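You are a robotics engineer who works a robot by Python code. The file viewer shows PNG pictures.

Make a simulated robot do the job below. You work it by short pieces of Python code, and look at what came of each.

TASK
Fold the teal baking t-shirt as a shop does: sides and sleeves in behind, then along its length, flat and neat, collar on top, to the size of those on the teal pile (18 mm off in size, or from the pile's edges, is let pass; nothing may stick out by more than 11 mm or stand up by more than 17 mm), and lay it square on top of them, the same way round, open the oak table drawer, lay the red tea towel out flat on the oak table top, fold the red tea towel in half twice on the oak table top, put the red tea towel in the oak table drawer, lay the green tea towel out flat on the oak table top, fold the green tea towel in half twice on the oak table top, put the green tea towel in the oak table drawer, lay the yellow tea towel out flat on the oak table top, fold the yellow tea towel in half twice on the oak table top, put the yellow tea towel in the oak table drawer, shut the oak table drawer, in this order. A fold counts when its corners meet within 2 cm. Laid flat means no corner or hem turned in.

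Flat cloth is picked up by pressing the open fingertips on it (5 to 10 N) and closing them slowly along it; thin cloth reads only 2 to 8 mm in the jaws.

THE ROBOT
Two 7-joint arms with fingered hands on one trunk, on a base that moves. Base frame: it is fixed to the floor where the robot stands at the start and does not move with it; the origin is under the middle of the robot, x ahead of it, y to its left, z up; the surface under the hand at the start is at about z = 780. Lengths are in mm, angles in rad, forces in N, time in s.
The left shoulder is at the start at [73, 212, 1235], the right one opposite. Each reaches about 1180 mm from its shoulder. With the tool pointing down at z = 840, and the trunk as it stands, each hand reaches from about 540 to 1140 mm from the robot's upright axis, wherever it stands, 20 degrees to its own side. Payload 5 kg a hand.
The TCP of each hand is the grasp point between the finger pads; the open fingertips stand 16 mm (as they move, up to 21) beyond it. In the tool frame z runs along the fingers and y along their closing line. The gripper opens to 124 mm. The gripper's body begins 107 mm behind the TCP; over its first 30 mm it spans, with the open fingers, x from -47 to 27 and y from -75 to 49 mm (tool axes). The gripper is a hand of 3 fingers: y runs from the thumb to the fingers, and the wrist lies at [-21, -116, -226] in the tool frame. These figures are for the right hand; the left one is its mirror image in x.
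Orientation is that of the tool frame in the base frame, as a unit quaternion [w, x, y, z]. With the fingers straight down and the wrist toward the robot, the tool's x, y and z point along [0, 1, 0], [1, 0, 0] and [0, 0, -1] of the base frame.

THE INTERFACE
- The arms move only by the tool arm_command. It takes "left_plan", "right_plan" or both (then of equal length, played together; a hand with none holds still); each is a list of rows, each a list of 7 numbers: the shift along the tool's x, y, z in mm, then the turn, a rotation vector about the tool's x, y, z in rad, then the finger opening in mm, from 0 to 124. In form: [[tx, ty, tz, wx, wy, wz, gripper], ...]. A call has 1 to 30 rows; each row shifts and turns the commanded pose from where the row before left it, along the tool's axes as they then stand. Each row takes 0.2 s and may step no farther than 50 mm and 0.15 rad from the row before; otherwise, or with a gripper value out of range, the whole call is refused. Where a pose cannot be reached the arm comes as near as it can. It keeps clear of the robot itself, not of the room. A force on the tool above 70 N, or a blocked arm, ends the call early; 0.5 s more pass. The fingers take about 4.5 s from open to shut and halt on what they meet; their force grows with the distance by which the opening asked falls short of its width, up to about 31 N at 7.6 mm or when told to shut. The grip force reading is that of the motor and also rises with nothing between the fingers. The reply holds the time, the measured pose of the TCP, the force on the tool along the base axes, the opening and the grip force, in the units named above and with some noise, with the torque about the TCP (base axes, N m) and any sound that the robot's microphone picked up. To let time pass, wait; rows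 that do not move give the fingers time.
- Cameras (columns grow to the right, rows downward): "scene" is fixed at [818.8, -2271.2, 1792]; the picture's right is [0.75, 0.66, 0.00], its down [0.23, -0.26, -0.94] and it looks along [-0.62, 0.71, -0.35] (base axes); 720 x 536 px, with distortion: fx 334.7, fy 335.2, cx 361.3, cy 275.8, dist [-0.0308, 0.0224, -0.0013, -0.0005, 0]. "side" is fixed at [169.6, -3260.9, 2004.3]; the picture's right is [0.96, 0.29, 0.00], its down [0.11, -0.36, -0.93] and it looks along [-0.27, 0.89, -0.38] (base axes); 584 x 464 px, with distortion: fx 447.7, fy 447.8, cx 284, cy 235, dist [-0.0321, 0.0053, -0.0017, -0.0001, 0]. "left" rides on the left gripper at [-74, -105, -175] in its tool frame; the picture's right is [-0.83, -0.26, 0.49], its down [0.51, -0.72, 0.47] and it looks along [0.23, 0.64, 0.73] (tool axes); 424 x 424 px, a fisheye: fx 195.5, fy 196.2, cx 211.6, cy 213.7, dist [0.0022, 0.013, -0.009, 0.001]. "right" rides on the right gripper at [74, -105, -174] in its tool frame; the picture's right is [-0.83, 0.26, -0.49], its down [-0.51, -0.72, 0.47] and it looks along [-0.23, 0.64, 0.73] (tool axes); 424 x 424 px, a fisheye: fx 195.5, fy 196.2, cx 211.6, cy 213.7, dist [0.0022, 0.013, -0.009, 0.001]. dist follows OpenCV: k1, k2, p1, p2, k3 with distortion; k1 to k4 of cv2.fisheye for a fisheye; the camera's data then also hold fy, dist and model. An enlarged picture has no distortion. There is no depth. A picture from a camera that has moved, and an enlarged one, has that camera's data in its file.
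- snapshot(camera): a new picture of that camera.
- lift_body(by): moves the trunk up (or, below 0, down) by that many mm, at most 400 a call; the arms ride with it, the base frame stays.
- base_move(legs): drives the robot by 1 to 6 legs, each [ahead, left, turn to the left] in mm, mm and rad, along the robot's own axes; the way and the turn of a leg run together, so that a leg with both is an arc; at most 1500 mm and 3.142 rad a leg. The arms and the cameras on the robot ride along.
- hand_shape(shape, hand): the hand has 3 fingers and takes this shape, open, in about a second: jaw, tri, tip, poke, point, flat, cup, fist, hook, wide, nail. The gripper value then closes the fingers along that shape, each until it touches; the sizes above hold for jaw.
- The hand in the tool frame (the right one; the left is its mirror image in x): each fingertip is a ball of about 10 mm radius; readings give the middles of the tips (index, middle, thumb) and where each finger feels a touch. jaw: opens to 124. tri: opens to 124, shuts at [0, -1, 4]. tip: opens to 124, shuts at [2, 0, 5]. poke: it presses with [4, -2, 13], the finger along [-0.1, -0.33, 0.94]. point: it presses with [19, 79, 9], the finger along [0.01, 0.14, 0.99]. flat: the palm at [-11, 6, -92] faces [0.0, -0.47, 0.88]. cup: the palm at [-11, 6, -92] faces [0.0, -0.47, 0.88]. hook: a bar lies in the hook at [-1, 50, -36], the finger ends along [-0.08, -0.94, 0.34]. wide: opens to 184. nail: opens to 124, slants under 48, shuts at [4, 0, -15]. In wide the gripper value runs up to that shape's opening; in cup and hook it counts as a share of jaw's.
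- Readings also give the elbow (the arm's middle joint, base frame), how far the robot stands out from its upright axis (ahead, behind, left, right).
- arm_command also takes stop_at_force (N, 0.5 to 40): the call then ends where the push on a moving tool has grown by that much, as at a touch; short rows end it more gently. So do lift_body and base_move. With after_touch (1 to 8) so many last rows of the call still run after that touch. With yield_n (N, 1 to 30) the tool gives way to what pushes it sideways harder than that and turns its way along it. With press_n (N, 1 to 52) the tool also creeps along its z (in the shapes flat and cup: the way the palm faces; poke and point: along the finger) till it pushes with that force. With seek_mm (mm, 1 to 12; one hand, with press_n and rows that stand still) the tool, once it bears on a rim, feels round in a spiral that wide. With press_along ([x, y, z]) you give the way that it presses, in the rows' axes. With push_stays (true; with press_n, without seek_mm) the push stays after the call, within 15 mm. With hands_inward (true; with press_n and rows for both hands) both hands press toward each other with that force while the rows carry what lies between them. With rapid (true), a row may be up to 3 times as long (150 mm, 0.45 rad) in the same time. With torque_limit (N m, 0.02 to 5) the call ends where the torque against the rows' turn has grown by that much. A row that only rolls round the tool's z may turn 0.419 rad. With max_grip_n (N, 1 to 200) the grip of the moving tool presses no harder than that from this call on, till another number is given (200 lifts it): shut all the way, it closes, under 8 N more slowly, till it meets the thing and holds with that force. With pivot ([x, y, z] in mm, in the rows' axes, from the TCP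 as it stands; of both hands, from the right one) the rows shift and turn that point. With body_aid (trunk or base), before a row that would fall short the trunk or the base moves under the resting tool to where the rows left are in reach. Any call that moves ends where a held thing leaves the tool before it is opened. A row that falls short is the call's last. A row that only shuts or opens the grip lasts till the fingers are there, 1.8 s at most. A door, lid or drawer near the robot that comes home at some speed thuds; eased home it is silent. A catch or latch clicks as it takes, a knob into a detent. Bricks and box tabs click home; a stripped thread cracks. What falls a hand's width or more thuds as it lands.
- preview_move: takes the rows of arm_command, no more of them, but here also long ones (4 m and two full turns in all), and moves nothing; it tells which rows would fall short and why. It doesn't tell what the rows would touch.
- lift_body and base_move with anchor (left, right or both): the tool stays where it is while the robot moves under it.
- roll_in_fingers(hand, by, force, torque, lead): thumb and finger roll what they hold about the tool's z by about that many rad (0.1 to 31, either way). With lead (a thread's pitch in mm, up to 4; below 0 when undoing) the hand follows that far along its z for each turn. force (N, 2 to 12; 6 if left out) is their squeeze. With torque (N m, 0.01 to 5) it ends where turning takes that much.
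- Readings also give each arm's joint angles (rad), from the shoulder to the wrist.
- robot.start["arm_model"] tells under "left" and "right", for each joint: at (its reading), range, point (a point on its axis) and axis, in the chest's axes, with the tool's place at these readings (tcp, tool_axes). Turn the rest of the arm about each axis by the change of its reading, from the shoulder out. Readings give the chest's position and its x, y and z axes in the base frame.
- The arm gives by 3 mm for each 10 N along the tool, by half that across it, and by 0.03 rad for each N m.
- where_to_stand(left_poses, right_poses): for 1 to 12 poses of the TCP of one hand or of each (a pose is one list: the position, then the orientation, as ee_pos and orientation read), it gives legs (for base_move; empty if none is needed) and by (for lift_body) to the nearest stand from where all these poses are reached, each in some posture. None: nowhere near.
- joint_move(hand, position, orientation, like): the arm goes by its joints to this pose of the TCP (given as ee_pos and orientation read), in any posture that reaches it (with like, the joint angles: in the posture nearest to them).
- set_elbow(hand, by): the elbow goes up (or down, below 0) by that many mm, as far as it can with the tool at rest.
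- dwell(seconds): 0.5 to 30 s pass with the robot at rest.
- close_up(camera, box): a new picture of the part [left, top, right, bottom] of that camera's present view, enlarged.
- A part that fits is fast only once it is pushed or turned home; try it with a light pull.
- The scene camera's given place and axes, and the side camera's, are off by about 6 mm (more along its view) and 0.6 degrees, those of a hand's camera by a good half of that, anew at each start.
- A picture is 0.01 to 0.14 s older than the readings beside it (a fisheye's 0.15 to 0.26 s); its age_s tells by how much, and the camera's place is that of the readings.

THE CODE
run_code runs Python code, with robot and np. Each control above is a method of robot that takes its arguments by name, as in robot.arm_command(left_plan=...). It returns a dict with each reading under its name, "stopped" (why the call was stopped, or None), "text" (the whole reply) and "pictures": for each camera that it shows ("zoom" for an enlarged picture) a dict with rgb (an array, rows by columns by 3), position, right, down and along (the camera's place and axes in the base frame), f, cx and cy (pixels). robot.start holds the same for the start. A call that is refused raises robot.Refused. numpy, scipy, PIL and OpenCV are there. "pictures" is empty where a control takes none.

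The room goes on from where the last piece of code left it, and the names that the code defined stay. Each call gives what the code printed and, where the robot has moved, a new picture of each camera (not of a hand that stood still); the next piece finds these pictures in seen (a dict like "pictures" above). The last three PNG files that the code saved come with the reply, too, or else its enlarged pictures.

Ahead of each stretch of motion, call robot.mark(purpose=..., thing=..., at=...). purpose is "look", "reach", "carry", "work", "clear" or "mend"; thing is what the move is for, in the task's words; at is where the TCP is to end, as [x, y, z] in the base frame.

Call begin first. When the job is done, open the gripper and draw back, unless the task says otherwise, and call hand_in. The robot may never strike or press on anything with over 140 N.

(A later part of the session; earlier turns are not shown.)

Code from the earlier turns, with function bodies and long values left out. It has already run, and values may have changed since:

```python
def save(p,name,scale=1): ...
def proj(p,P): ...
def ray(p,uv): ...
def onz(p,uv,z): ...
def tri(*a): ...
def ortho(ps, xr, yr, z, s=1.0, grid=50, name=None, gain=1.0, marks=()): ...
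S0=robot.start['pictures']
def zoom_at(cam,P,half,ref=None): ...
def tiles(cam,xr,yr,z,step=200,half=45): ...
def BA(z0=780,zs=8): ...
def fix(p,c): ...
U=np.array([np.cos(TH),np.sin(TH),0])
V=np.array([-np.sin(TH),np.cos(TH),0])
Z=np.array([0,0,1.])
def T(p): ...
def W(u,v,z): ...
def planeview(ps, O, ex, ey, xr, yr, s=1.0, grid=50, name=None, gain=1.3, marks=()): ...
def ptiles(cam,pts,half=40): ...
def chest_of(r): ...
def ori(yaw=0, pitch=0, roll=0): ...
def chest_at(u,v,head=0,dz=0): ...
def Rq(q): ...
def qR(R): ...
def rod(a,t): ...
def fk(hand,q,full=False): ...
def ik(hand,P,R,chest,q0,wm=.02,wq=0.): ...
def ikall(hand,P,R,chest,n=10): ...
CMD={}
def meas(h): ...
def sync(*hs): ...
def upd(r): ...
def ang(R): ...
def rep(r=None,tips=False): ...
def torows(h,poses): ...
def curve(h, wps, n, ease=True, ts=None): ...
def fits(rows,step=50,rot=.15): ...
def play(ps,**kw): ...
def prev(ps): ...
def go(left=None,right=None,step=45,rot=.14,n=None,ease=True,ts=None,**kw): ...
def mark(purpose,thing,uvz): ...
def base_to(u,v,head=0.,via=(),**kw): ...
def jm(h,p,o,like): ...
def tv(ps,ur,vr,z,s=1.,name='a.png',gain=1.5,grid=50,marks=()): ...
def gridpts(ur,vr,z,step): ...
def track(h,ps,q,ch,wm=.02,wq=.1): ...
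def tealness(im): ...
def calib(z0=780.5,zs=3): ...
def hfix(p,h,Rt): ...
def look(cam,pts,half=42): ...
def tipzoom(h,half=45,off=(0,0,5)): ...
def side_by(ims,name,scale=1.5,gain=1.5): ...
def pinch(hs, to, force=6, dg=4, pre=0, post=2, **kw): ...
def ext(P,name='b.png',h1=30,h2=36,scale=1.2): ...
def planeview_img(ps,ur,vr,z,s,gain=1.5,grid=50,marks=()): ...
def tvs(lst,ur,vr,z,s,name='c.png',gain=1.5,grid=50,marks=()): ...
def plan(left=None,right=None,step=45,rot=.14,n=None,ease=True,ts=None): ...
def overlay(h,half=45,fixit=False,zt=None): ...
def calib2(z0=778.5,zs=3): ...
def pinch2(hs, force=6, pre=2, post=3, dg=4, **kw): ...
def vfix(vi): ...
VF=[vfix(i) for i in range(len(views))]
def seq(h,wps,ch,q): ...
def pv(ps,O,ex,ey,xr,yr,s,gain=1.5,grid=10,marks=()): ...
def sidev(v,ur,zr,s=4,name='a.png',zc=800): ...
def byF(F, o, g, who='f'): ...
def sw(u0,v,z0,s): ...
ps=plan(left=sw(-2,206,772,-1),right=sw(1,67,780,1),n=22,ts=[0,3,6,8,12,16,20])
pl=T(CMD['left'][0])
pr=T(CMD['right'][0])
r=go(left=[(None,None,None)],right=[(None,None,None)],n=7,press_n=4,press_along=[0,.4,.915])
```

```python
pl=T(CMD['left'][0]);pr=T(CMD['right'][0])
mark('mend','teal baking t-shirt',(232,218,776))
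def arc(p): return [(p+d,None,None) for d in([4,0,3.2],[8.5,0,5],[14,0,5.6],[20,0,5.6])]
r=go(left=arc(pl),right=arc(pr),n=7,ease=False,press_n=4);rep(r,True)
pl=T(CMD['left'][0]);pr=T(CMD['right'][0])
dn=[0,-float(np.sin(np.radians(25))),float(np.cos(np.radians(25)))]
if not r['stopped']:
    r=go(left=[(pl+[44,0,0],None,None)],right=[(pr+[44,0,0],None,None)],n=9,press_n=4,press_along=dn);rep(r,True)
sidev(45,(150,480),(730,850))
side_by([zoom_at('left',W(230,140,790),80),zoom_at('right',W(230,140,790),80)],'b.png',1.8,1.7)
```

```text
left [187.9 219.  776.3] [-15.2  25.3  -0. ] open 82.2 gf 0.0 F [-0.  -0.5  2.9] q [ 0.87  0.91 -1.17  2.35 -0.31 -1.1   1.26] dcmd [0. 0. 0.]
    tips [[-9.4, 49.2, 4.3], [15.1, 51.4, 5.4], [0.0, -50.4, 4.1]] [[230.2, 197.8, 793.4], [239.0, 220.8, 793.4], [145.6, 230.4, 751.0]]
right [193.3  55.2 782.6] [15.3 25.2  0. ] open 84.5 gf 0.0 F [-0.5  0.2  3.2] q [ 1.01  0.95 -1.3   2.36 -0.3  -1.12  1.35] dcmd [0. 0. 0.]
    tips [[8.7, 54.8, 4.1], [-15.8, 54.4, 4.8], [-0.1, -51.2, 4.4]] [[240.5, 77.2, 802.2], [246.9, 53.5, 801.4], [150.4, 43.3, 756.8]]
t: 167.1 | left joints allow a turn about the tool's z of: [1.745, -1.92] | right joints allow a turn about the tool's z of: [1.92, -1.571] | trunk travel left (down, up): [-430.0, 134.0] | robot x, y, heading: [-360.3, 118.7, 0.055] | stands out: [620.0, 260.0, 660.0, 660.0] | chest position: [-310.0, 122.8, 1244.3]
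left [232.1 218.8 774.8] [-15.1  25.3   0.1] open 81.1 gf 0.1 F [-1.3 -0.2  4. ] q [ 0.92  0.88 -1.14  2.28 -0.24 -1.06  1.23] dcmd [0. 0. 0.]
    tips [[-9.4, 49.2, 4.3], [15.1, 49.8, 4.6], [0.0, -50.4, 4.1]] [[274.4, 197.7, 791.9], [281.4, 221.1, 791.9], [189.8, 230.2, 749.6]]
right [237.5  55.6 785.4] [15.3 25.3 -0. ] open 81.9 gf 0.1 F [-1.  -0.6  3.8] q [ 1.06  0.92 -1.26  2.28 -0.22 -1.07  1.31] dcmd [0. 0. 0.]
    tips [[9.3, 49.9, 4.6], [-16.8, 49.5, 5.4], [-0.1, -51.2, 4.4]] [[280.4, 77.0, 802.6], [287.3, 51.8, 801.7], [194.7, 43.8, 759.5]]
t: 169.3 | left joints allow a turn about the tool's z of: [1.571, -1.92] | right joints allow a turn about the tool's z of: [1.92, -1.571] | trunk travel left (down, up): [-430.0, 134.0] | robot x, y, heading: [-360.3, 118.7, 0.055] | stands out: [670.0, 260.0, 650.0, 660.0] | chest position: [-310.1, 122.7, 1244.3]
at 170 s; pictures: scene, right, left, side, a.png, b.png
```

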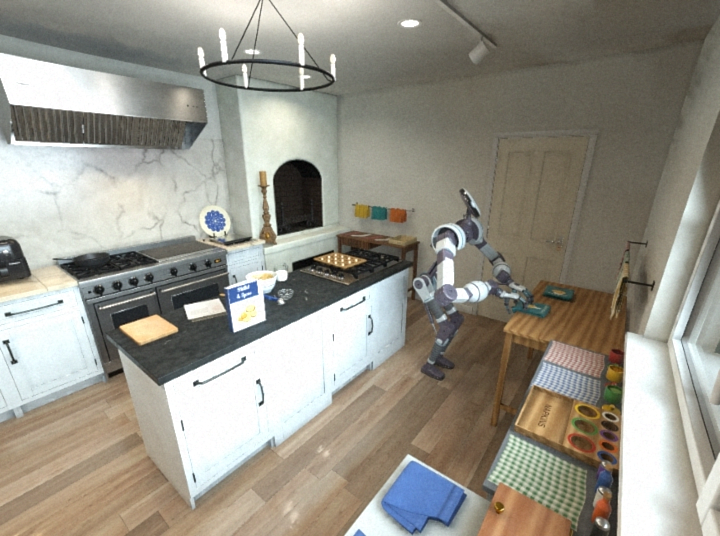

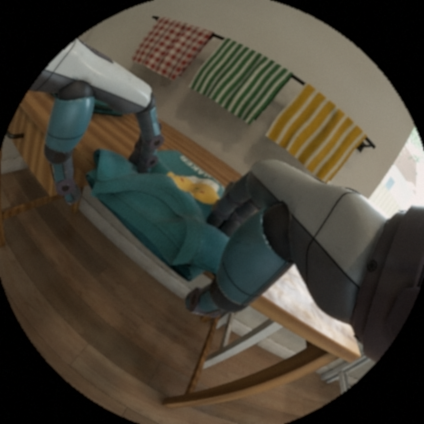

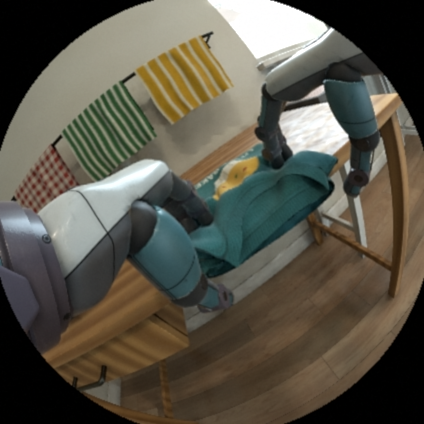

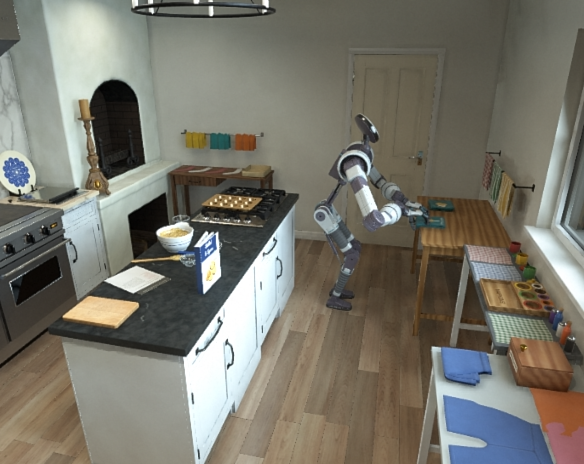

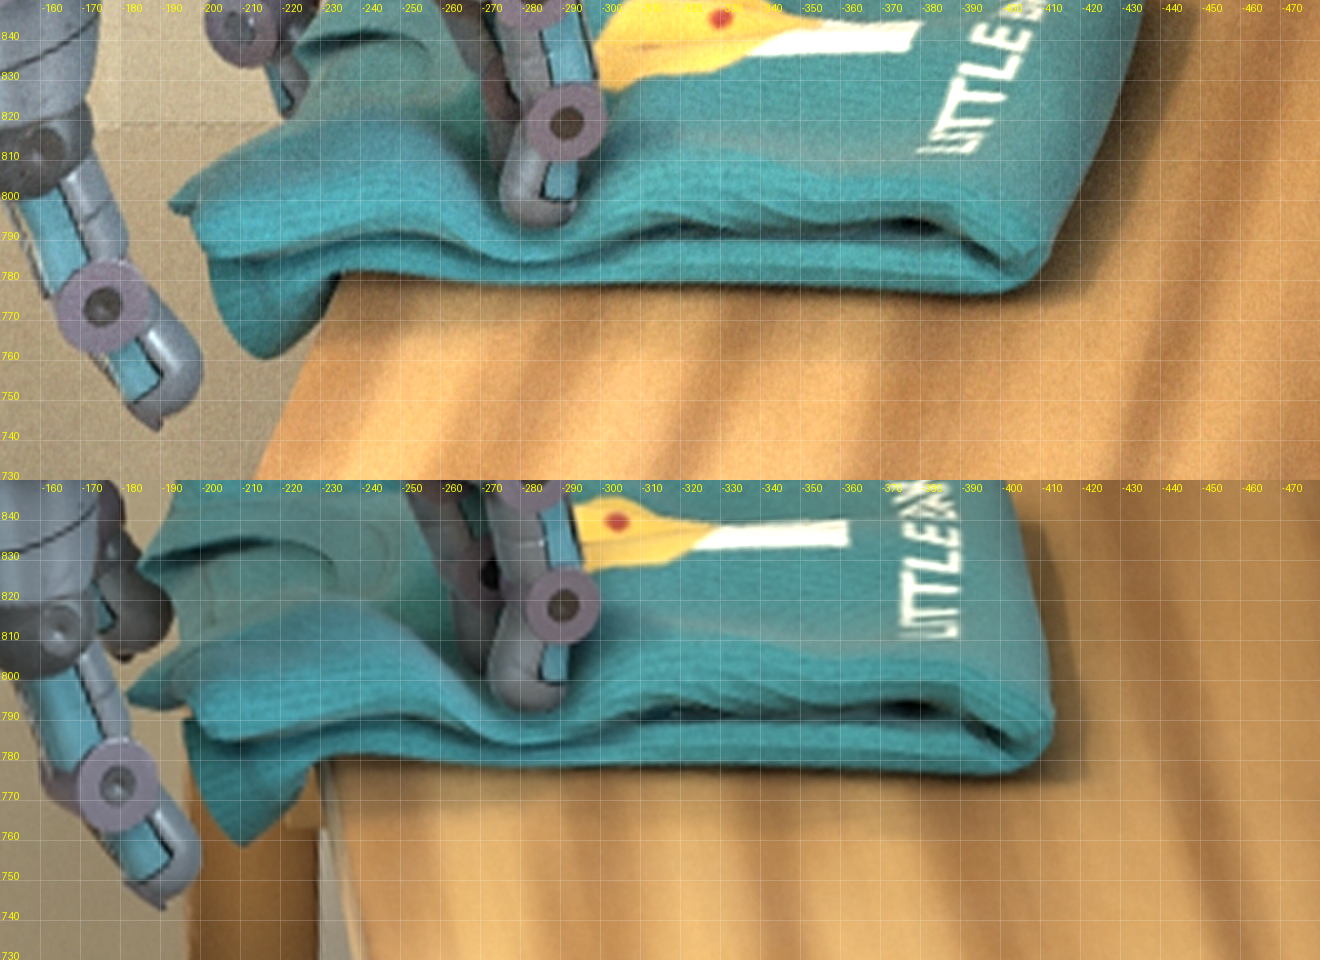

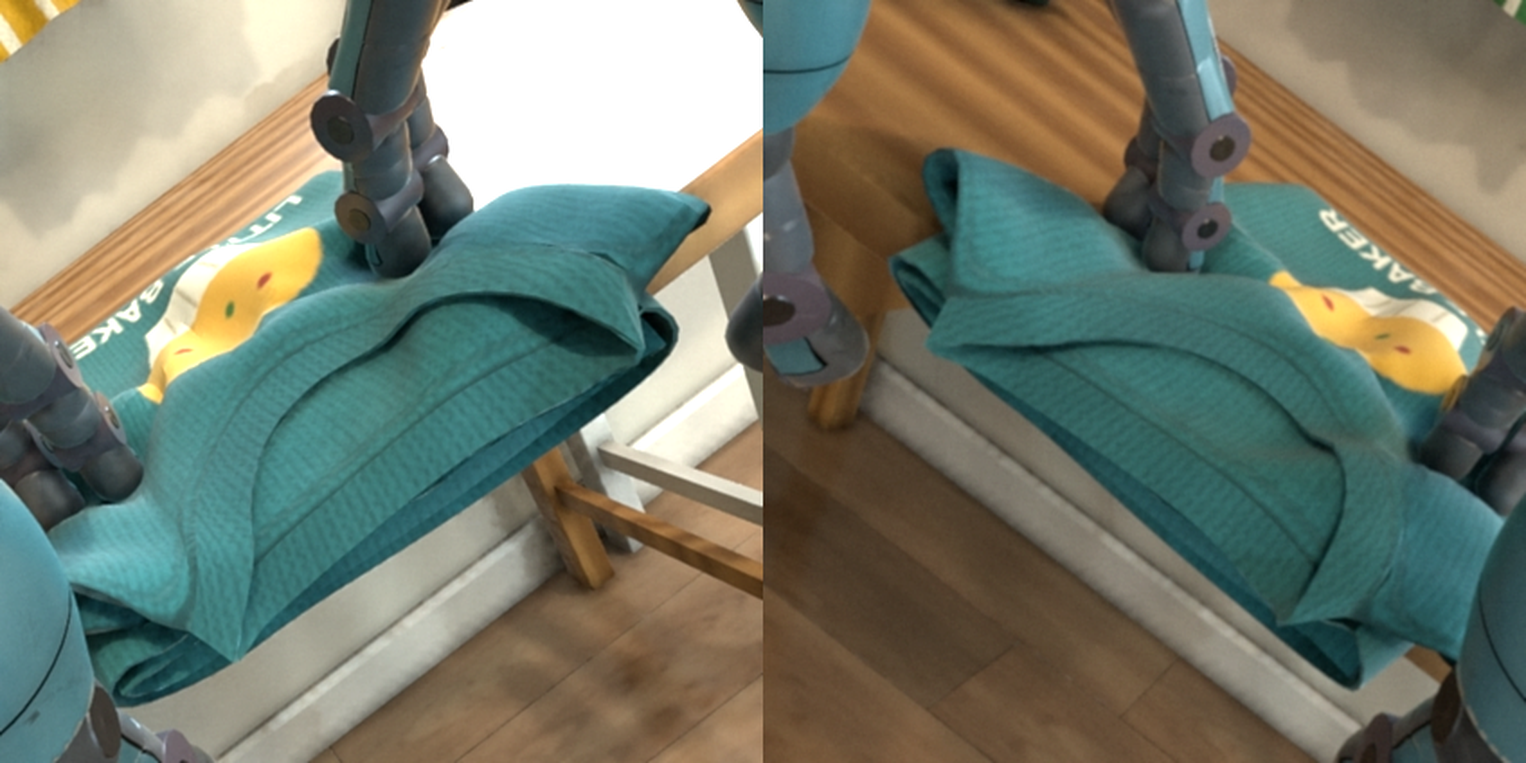

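```python
mark('reach','teal baking t-shirt',(212,207,780))
def sw2(du,dz,v0,v,s):
    return [byF((281+du,v0,818+dz),(s*15,28,0),80),byF((268+du,v0,833+dz),(s*15,48,0),80),byF((240+du,v,836+dz),(s*15,72,0),80),((208+du,v,783+dz),(s*15,90,0),80)]
ps=plan(left=sw2(-2,-2,209,208,-1),right=sw2(4,3,64,63,1),n=14,ts=[0,2,6,10,14]);prev(ps)
r=play(ps);rep(r,True)
sidev(60,(130,460),(710,860),s=3.6)
LL=look('left',[W(210,v,780) for v in(40,100,160,220)],40);LR=look('right',[W(210,v,780) for v in(40,100,160,220)],40)
save(np.vstack([pv(LL,U*205,Z,V,(710,850),(0,280),4,1.7),pv(LR,U*211,Z,V,(710,850),(0,280),4,1.9)]),'b.png')
print(T(LL[0]['position']),T(LR[0]['position']))
```

```text
14 rows: every row is in reach
left fingertips at the last pose, as now bent (base frame): [[196.0, 211.0, 830.0], [201.0, 234.0, 830.0], [198.0, 219.0, 729.0]]
right fingertips at the last pose, as now bent (base frame): [[211.0, 85.0, 834.0], [219.0, 63.0, 834.0], [212.0, 77.0, 733.0]]
left [205.8 208.4 780. ] [-20.5  89.7   5.4] open 81.4 gf 0.1 F [ 0.8 -0.1  0.2] q [ 0.63  0.7  -1.16  1.78 -2.06 -1.26  2.35] dcmd [-0.2  0.4 -1. ]
    tips [[-7.8, 49.5, 5.5], [15.1, 49.8, 4.6], [0.0, -50.4, 4.1]] [[209.3, 199.4, 829.5], [214.5, 221.7, 829.8], [209.6, 207.4, 729.6]]
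right [212.8  63.2 784.5] [ 5.9 89.8  9.3] open 81.9 gf 0.0 F [ 0.5 -0.1  0.1] q [ 0.73  0.73 -1.28  1.78 -1.98 -1.32  2.33] dcmd [ 0.8  0.2 -1.5]
    tips [[9.3, 49.9, 4.6], [-14.9, 49.7, 5.2], [-0.1, -51.2, 4.4]] [[215.0, 73.4, 834.4], [221.9, 50.2, 834.2], [216.8, 64.2, 733.3]]
t: 173.1 | left joints allow a turn about the tool's z of: [2.618, -1.222] | right joints allow a turn about the tool's z of: [1.222, -1.571] | trunk travel left (down, up): [-430.0, 134.0] | robot x, y, heading: [-360.4, 118.7, 0.055] | stands out: [590.0, 260.0, 580.0, 590.0] | chest position: [-309.5, 122.6, 1244.3]
[ 14.65735993 181.58405667 672.09334165] [ 25.78162207  85.61218072 686.46798186]
at 173 s; pictures: scene, right, left, side, a.png, b.png
```

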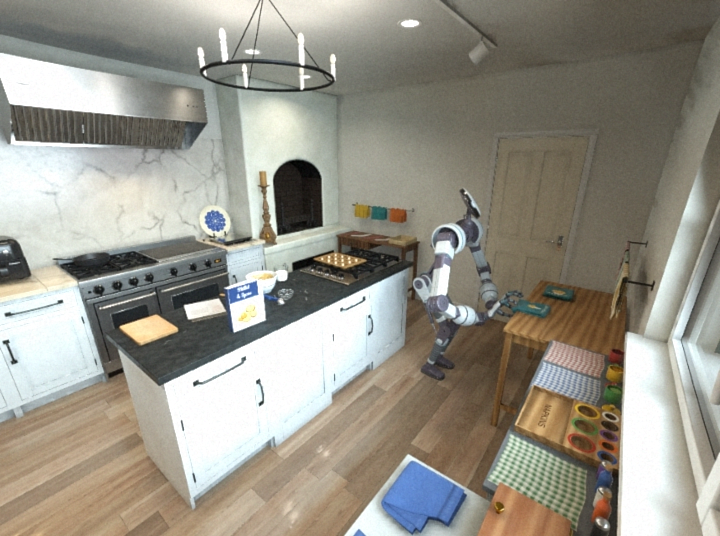

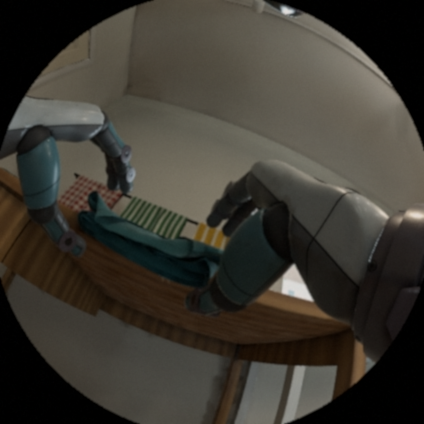

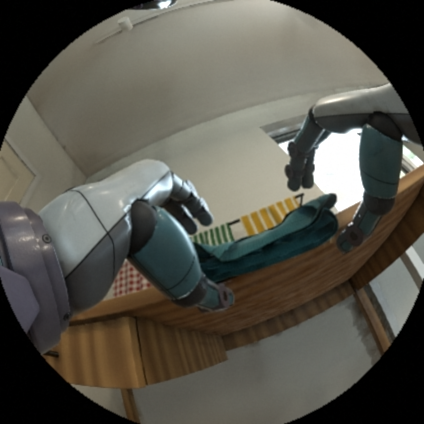

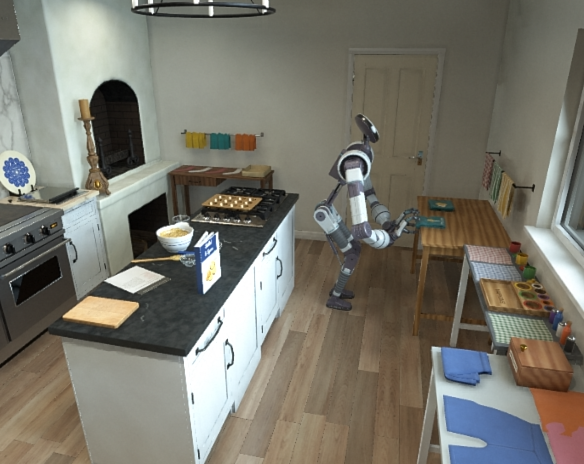

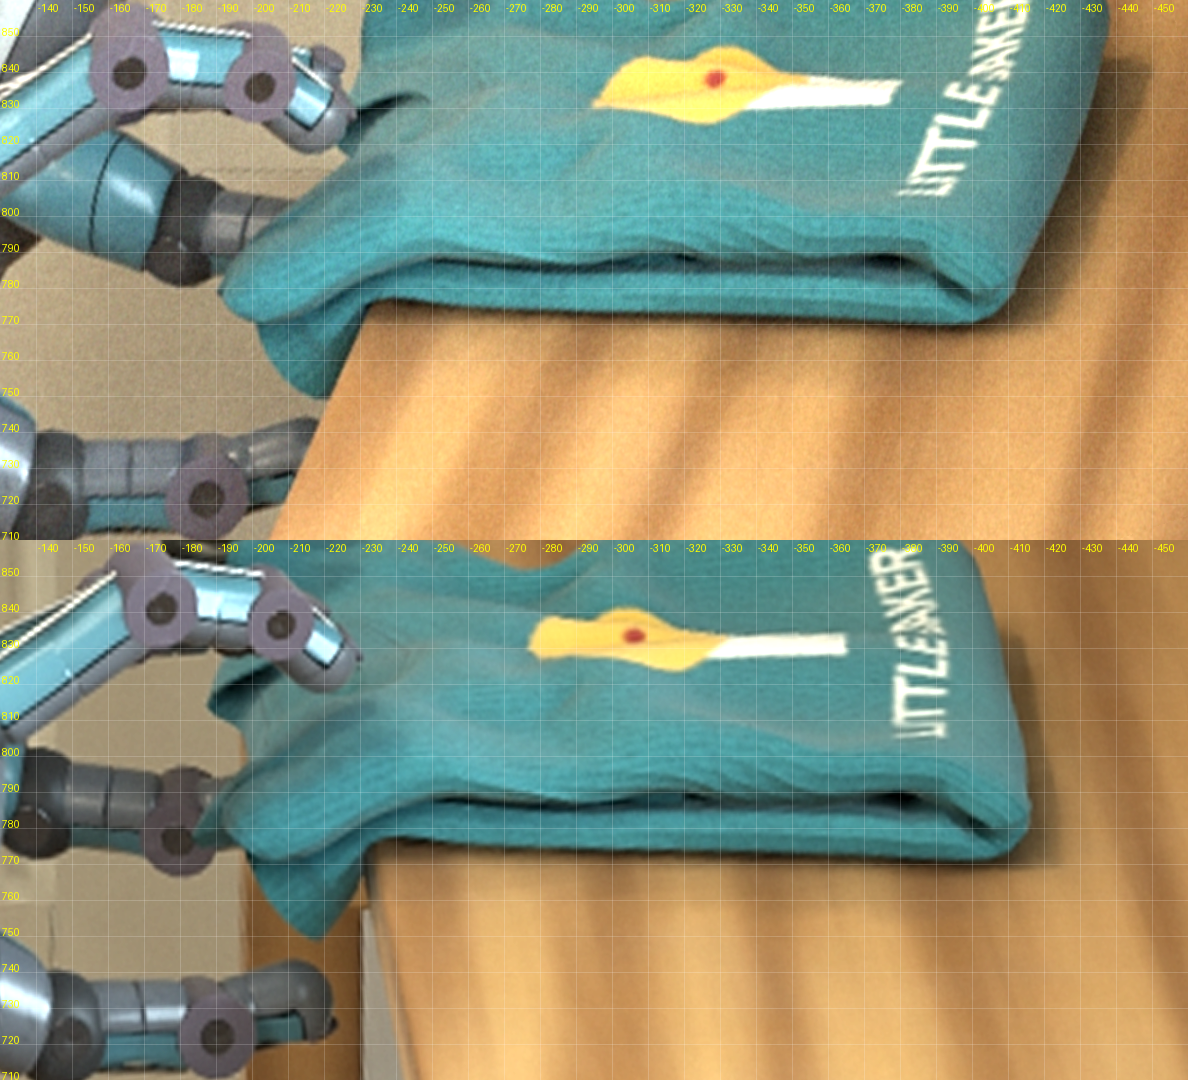

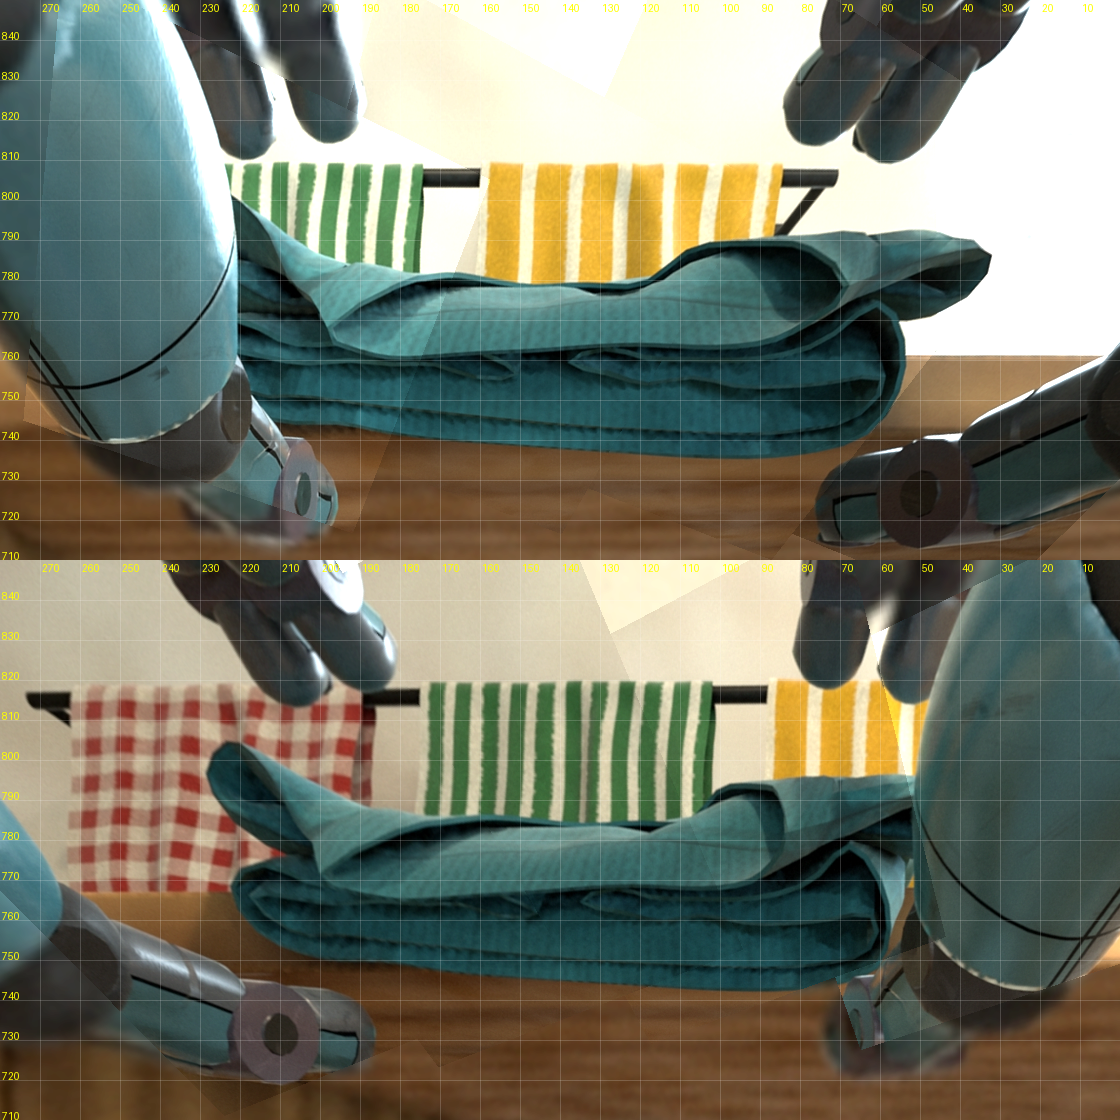

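```python
sync()
pl=T(CMD['left'][0]);pr=T(CMD['right'][0]);pl[0]+=1.5;pr[1]=72;pl[1]=208
mark('reach','teal baking t-shirt',(213,208,782))
def sc(p): return [(p+np.array([d[0],0,d[1]]),None,g) for d,g in(((15,0),80),((15,7),80),((12,14),80),((8.5,20),80),((6,28),78),((6,16),46),((6,3),16),((6,1),0),((6,1),0))]
ps=plan(left=sc(pl),right=sc(pr),n=28,ts=[0,3,4.5,6,7.5,9,15.5,22,25,28],ease=False)
r=play(ps);rep(r,True)
sidev(60,(130,460),(710,860),s=3.6)
side_by([zoom_at('left',W(215,140,780),80),zoom_at('right',W(215,140,780),80)],'b.png',1.8,1.9)
```

```text
left [212.5 207.6 779.1] [ -1.1  89.2 -14. ] open 10.6 gf 16.2 F [-2.  -0.5 -4.5] q [ 0.63  0.69 -1.16  1.77 -2.05 -1.25  2.36] dcmd [-0.8 -0.4 -1.9]
    tips [[-7.6, 3.8, 1.5], [15.0, 9.5, 2.0], [0.1, -25.6, 3.8]] [[212.0, 199.9, 782.9], [218.5, 221.6, 788.5], [215.8, 206.7, 753.5]]
right [219.2  71.9 785.6] [ 5.9 89.7  9.2] open 11.4 gf 15.9 F [-0.4  0.1  1.6] q [ 0.74  0.72 -1.28  1.77 -1.97 -1.32  2.32] dcmd [ 0.4 -0.1  0.1]
    tips [[8.1, 13.3, 3.9], [-15.4, 12.9, 3.8], [1.1, -12.5, 2.5]] [[220.9, 80.8, 798.9], [226.9, 58.0, 798.5], [221.2, 73.6, 773.1]]
t: 180.4 | left_mean force: [-1.91, -0.51, -4.9] | left_touch: [-, -, [8.5, -28.5, 15.7]] | right_mean force: [-0.35, 0.12, 1.43] | left joints allow a turn about the tool's z of: [2.618, -1.222] | right joints allow a turn about the tool's z of: [1.222, -1.571] | trunk travel left (down, up): [-430.0, 134.0] | robot x, y, heading: [-360.4, 118.7, 0.055] | stands out: [600.0, 260.0, 580.0, 590.0] | chest position: [-309.1, 122.6, 1244.8]
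at 180 s; pictures: scene, right, left, side, a.png, b.png
```

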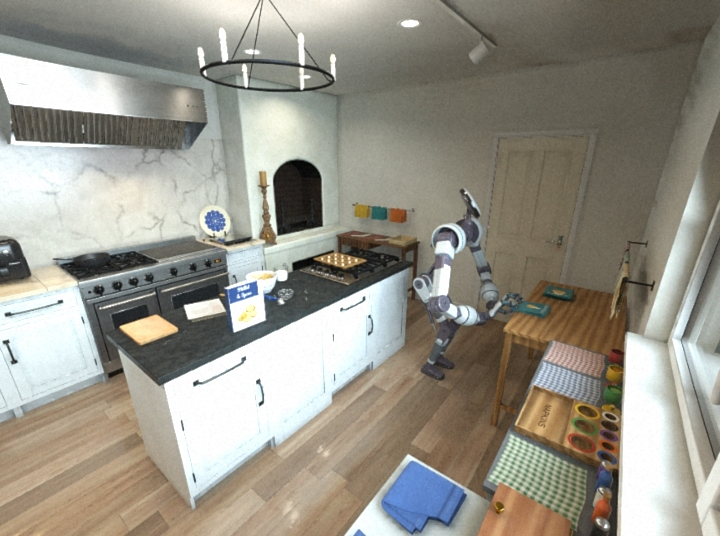

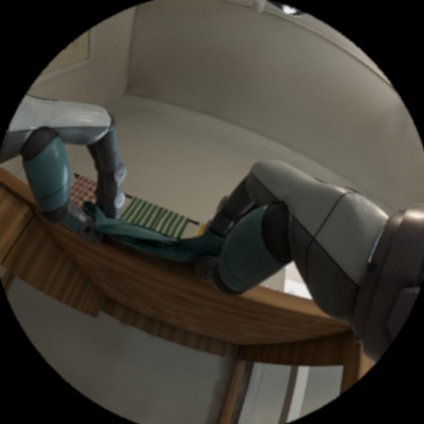

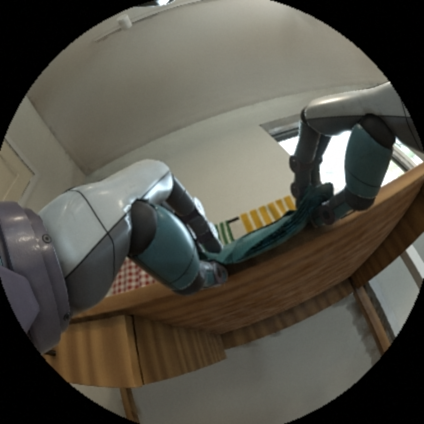

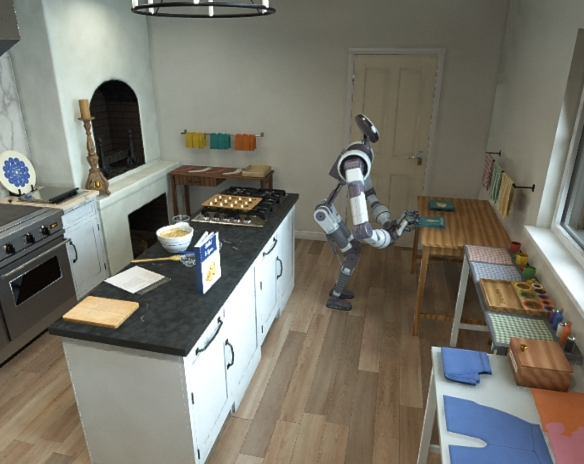

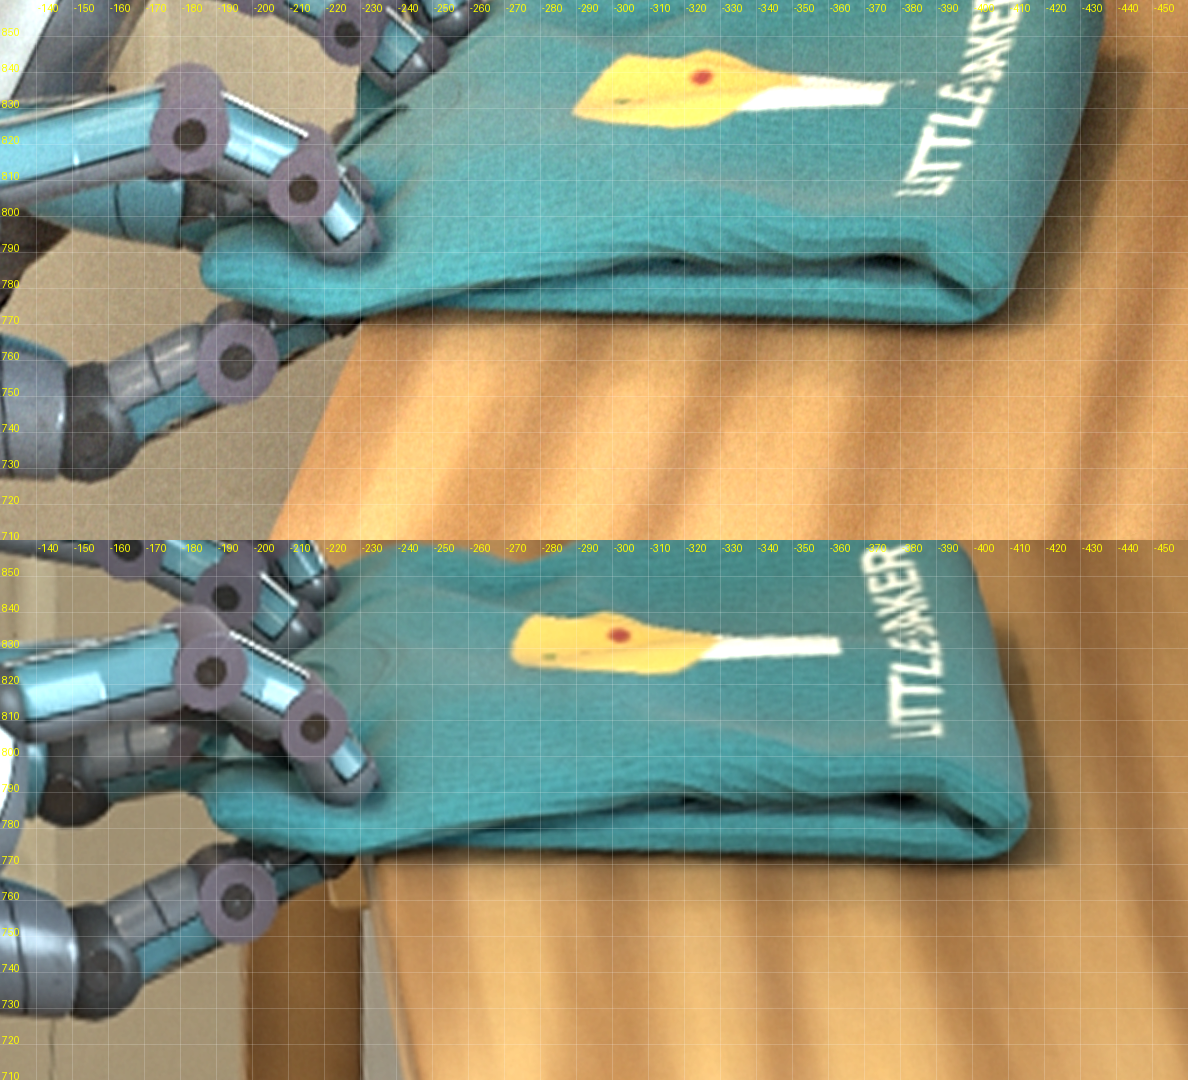

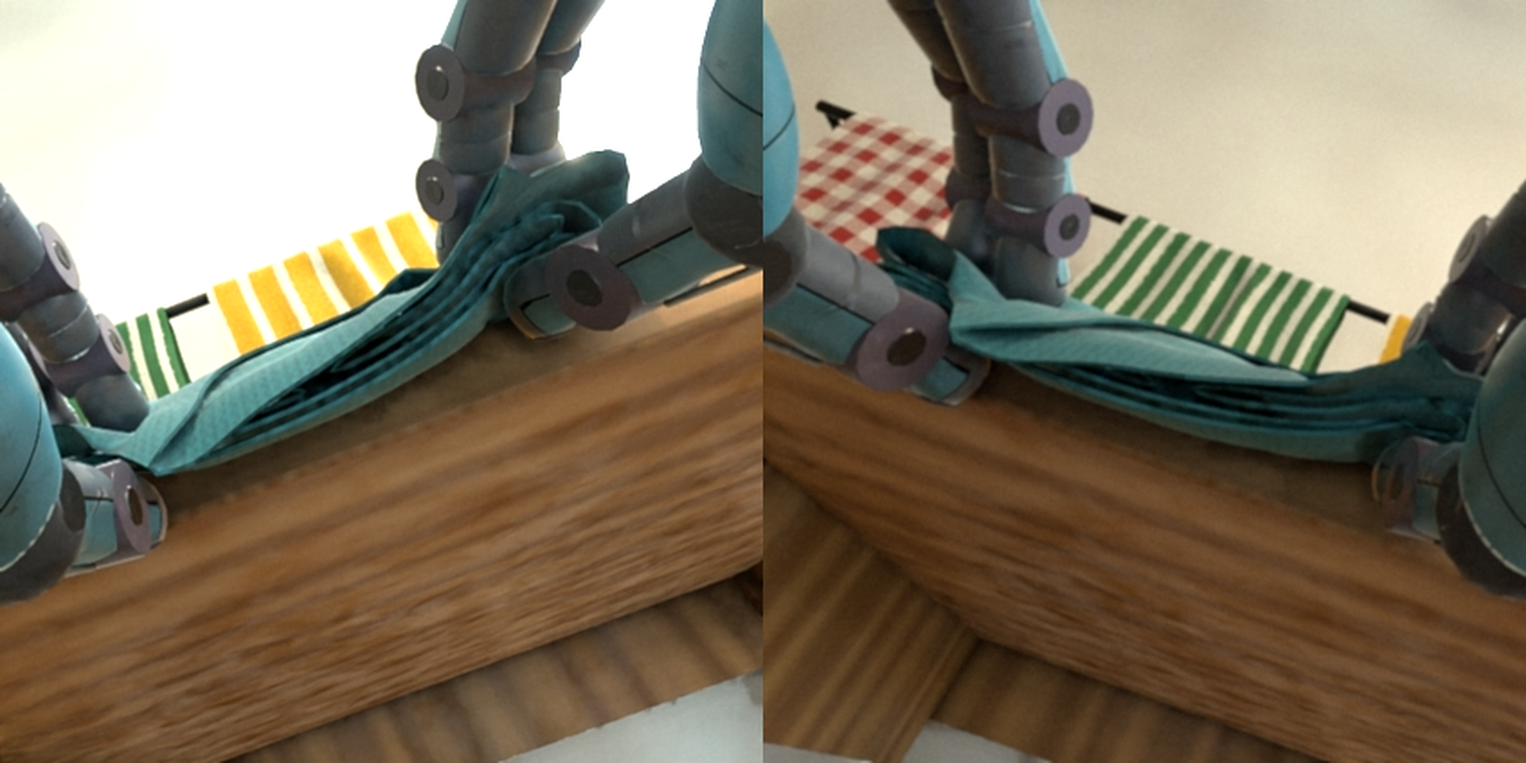

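```python
p=T(CMD['left'][0])
r=go(left=[(p+[-4.5,0,-1],None,0),(None,None,0)],n=7,ts=[0,3,7],ease=False);rep(r,True)
side_by([zoom_at('left',W(215,170,780),60),zoom_at('right',W(215,200,780),40)],'b.png',1.8,1.9)
```

```text
left [208.7 208.1 780.6] [-9.3 89.8 -5.9] open 5.4 gf 16.1 F [-0.1 -0.1  3.1] q [ 0.63  0.69 -1.16  1.77 -2.06 -1.26  2.36] dcmd [-0.1  0.1  0.6]
    tips [[-9.1, 7.9, 4.2], [15.1, 8.9, 3.7], [0.2, -15.3, 3.6]] [[210.4, 198.2, 788.5], [216.3, 221.7, 789.5], [212.2, 207.3, 765.3]]
right [218.5  72.  785.2] [ 5.9 89.8  9.3] open 7.5 gf 15.5 F [-0.1  0.   1.7] q [ 0.74  0.72 -1.28  1.77 -1.98 -1.32  2.32] dcmd [-0.3  0.  -0.3]
    tips [[9.8, 11.8, 4.9], [-15.5, 13.4, 4.9], [1.1, -12.5, 2.5]] [[220.7, 82.8, 797.0], [227.3, 58.4, 798.6], [220.6, 73.8, 772.7]]
t: 182.1 | left_mean force: [1.04, -0.66, 0.3] | right_mean force: [-0.3, -0.01, 1.62] | left joints allow a turn about the tool's z of: [2.618, -1.222] | trunk travel left (down, up): [-430.0, 134.0] | robot x, y, heading: [-360.3, 118.7, 0.055] | stands out: [600.0, 260.0, 580.0, 590.0] | chest position: [-309.8, 122.5, 1244.9]
at 182 s; pictures: scene, right, left, side, b.png
```

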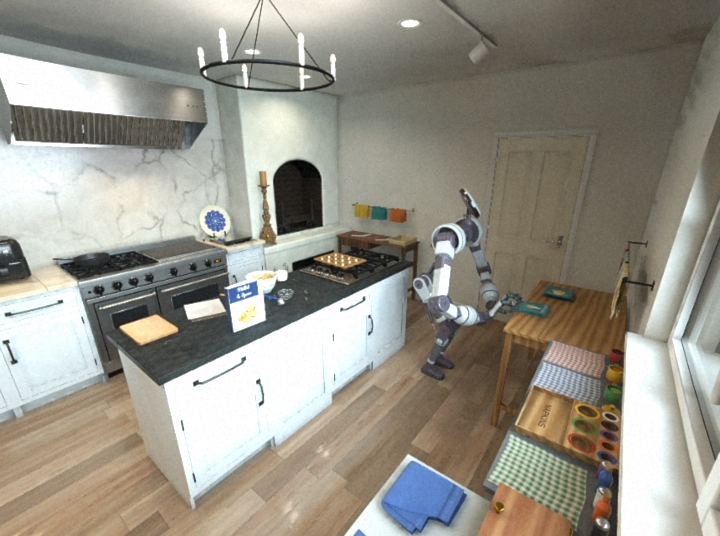

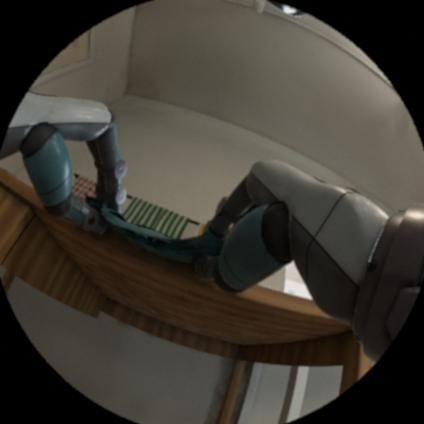

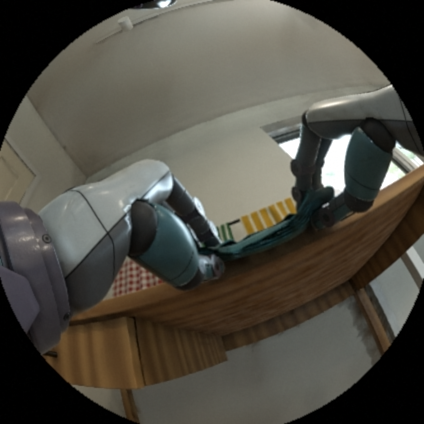

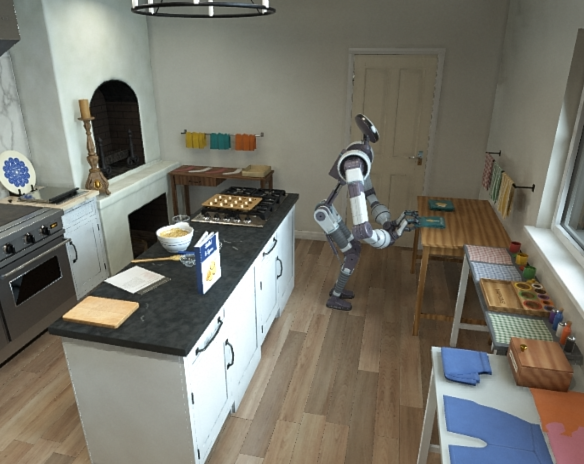

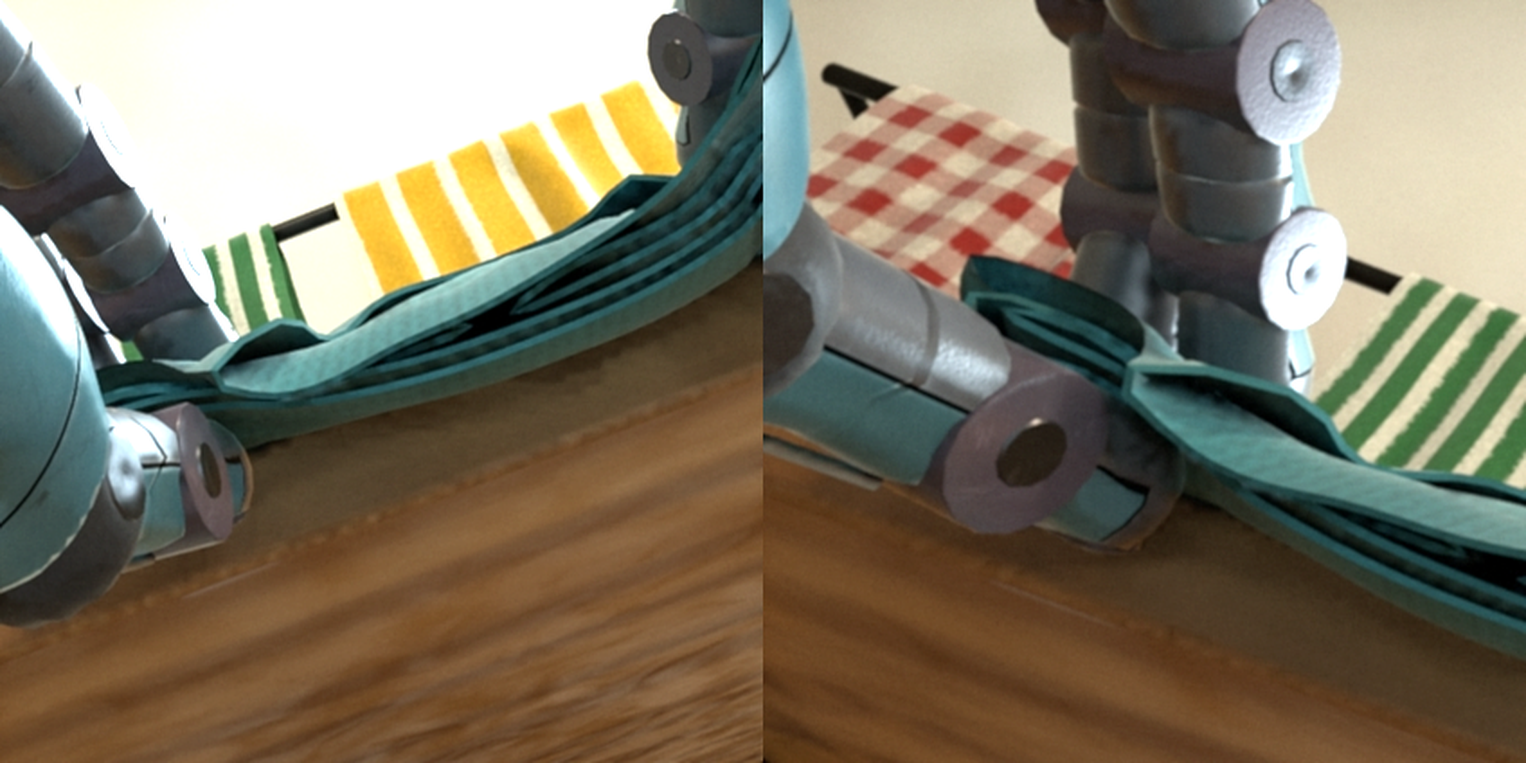

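```python
sdd=fix(S0['side'],'side');scc=fix(S0['scene'],'scene')
print('wall/floor side',[T(onz(sdd,uv,0)).round(0) for uv in((300,240),(345,243),(400,248))])
print('wall/floor scene',[T(onz(scc,uv,0)).round(0) for uv in((425,300),(445,305))])
tv(VF[2][:1]+VF[6][:0],(-900,900),(600,1800),0,.55,'a.png',1.5,100)
def two(mid,head,pitch,half=67,conv=15,dl=(-2,1,-2),dr=(4,0,3)):
    h=np.radians(head);n=np.array([-np.sin(h),np.cos(h),0]);m=np.array(mid,float)
    return dict(left=(tuple(m+half*n+dl),(head-conv,pitch,0)),right=(tuple(m-half*n+dr),(head+conv,pitch,0)))
for bu,bv,bh in((-126,1040,-40),(-60,1100,-50),(-200,980,-35)):
    ch=chest_at(bu,bv,np.radians(bh));print(bu,bv,bh)
    c=np.array([bu+745*np.cos(np.radians(bh)),bv+745*np.sin(np.radians(bh)),1045])
    wp=[two(c,bh,20),two((420,500,1045),-65,20),two((418,462,1020),-87.5,20),two((413,570,930),-87.5,32),two((409,655,828),-87.5,45),two((409,720,850),-87.5,45)]
    for h,q in(('left',[1.4,.8,-1.1,2.1,.3,-1.2,1.0]),('right',[1.4,.8,-1.1,2.1,.3,-1.2,1.0])):
        seq(h,[(tuple(np.round(w[h][0]).astype(int).tolist()),w[h][1]) for w in wp],ch,q);print()
```

```text
wall/floor side [array([-974., 1391.,    0.]), array([-460., 1423.,    0.]), array([ 148., 1422.,    0.])]
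wall/floor scene [array([-1179.,  1465.,     0.]), array([-898., 1480.,    0.])]
-126 1040 -40
    (486, 613, 1043) (-55, 20, 0) [ 1.72  0.82 -1.22  2.15  0.58 -1.24  1.07] err 0 0.0 mg 0.37 elb [ 530. 1190. 1130.]
    (479, 529, 1043) (-80, 20, 0) [ 1.64  0.7  -1.09  1.9   0.93 -0.94  0.47] err 0 0.0 mg 0.62 elb [ 530. 1140. 1100.]
    (483, 466, 1018) (-102.5, 20, 0) [ 1.59  0.52 -0.97  1.57  1.39 -0.93 -0.28] err 0 0.0 mg 0.92 elb [ 500. 1060. 1060.]
    (478, 574, 928) (-102.5, 32, 0) [ 1.13  0.65 -0.66  1.79  1.45 -0.79 -0.54] err 0 0.0 mg 0.73 elb [ 440. 1200.  940.]
    (474, 659, 826) (-102.5, 45, 0) [ 0.67  0.46 -0.2   1.76  1.66 -0.91 -1.11] err 0 0.0 mg 0.75 elb [ 290. 1240.  820.]
    (474, 724, 848) (-102.5, 45, 0) [ 0.57  0.5  -0.07  1.87  1.7  -0.98 -1.08] err 0 0.0 mg 0.65 elb [ 270. 1280.  820.]

    (406, 510, 1048) (-25, 20, 0) [ 1.73  0.81 -1.23  2.14  0.59 -1.24  1.07] err 0 0.0 mg 0.38 elb [-160.  360. 1130.]
    (363, 472, 1048) (-50, 20, 0) [ 1.95  0.81 -1.49  2.18  0.52 -1.57  1.51] err 0 0.0 mg 0.34 elb [-140.  360. 1200.]
    (355, 459, 1023) (-72.5, 20, 0) [ 2.19  0.66 -1.82  2.09  0.68 -1.79  1.97] err 0 0.0 mg 0.21 elb [ -70.  370. 1280.]
    (350, 567, 933) (-72.5, 32, 0) [ 2.21  0.32 -2.14  2.14  0.62 -2.    2.43] err 0 0.0 mg 0.01 elb [  70.  440. 1290.]
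    (346, 652, 831) (-72.5, 45, 0) [ 2.22 -0.24 -2.54  1.98  0.95 -2.    2.99] err 0 0.0 mg 0.01 elb [ 230.  640. 1280.]
    (346, 717, 853) (-72.5, 45, 0) [ 2.28 -0.36 -2.47  1.99  1.11 -2.    2.99] err 3 0.03 mg 0.01 elb [ 250.  700. 1310.]

-60 1100 -50
    (468, 573, 1043) (-65, 20, 0) [ 1.72  0.82 -1.23  2.15  0.58 -1.24  1.07] err 0 0.0 mg 0.36 elb [ 620. 1130. 1130.]
    (479, 529, 1043) (-80, 20, 0) [ 1.65  0.78 -1.11  1.99  0.79 -1.01  0.69] err 0 0.0 mg 0.53 elb [ 610. 1120. 1110.]
    (483, 466, 1018) (-102.5, 20, 0) [ 1.57  0.64 -0.98  1.68  1.26 -0.89 -0.06] err 0 0.0 mg 0.83 elb [ 580. 1070. 1070.]
    (478, 574, 928) (-102.5, 32, 0) [ 1.16  0.83 -0.79  1.91  1.26 -0.58 -0.22] err 0 0.0 mg 0.6 elb [ 560. 1220.  990.]
    (474, 659, 826) (-102.5, 45, 0) [ 0.53  0.51 -0.16  1.9   1.56 -0.73 -0.99] err 0 0.0 mg 0.61 elb [ 360. 1280.  820.]
    (474, 724, 848) (-102.5, 45, 0) [ 0.41  0.52  0.    2.02  1.59 -0.82 -0.98] err 0 0.0 mg 0.5 elb [ 340. 1330.  820.]

    (372, 486, 1048) (-35, 20, 0) [ 1.73  0.81 -1.23  2.14  0.59 -1.24  1.07] err 0 0.0 mg 0.38 elb [-210.  440. 1130.]
    (363, 472, 1048) (-50, 20, 0) [ 1.87  0.77 -1.39  2.14  0.52 -1.45  1.35] err 0 0.0 mg 0.38 elb [-180.  430. 1170.]
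    (355, 459, 1023) (-72.5, 20, 0) [ 2.08  0.65 -1.69  2.07  0.57 -1.71  1.79] err 0 0.0 mg 0.29 elb [-120.  430. 1240.]
    (350, 567, 933) (-72.5, 32, 0) [ 1.98  0.44 -1.92  2.17  0.29 -2.    2.09] err 0 0.0 mg 0.01 elb [ -20.  460. 1190.]
    (346, 652, 831) (-72.5, 45, 0) [ 0.5   0.08 -0.84  2.05 -1.24 -1.36  1.09] err 0 0.0 mg 0.46 elb [-160.  880.  760.]
    (346, 717, 853) (-72.5, 45, 0) [ 0.43  0.   -0.92  2.09 -1.36 -1.4   1.04] err 0 0.0 mg 0.4 elb [-150.  930.  760.]

-200 980 -35
    (447, 609, 1043) (-50, 20, 0) [ 1.72  0.82 -1.22  2.15  0.58 -1.24  1.07] err 0 0.0 mg 0.36 elb [ 440. 1190. 1130.]
    (479, 529, 1043) (-80, 20, 0) [ 1.62  0.7  -1.03  1.8   1.1  -0.9   0.23] err 0 0.0 mg 0.71 elb [ 440. 1140. 1090.]
    (483, 466, 1018) (-102.5, 20, 0) [ 1.58  0.49 -0.91  1.46  1.52 -1.01 -0.49] err 0 0.0 mg 0.89 elb [ 420. 1050. 1060.]
    (478, 574, 928) (-102.5, 32, 0) [ 1.14  0.58 -0.55  1.65  1.58 -0.95 -0.76] err 0 0.0 mg 0.86 elb [ 350. 1160.  930.]
    (474, 659, 826) (-102.5, 45, 0) [ 0.77  0.45 -0.17  1.6   1.76 -1.07 -1.21] err 0 0.0 mg 0.85 elb [ 230. 1190.  830.]
    (474, 724, 848) (-102.5, 45, 0) [ 0.69  0.51 -0.07  1.69  1.8  -1.13 -1.18] err 0 0.0 mg 0.82 elb [ 210. 1230.  830.]

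    (376, 498, 1048) (-20, 20, 0) [ 1.73  0.81 -1.23  2.14  0.59 -1.24  1.07] err 0 0.0 mg 0.38 elb [-170.  300. 1130.]
    (363, 472, 1048) (-50, 20, 0) [ 2.04  0.71 -1.59  2.11  0.56 -1.64  1.64] err 0 0.0 mg 0.36 elb [-110.  310. 1230.]
    (355, 459, 1023) (-72.5, 20, 0) [ 2.27  0.54 -1.91  2.    0.79 -1.81  2.09] err 0 0.0 mg 0.2 elb [ -40.  350. 1310.]
    (350, 567, 933) (-72.5, 32, 0) [ 2.26  0.18 -2.18  2.01  0.81 -1.96  2.52] err 0 0.0 mg 0.04 elb [  90.  450. 1310.]
    (346, 652, 831) (-72.5, 45, 0) [ 2.2  -0.28 -2.49  1.83  1.02 -2.    2.9 ] err 0 0.0 mg 0.01 elb [ 200.  630. 1270.]
    (346, 717, 853) (-72.5, 45, 0) [ 2.25 -0.39 -2.43  1.82  1.16 -2.    2.92] err 1 0.01 mg 0.01 elb [ 210.  690. 1290.]
at 182 s; pictures: a.png
```

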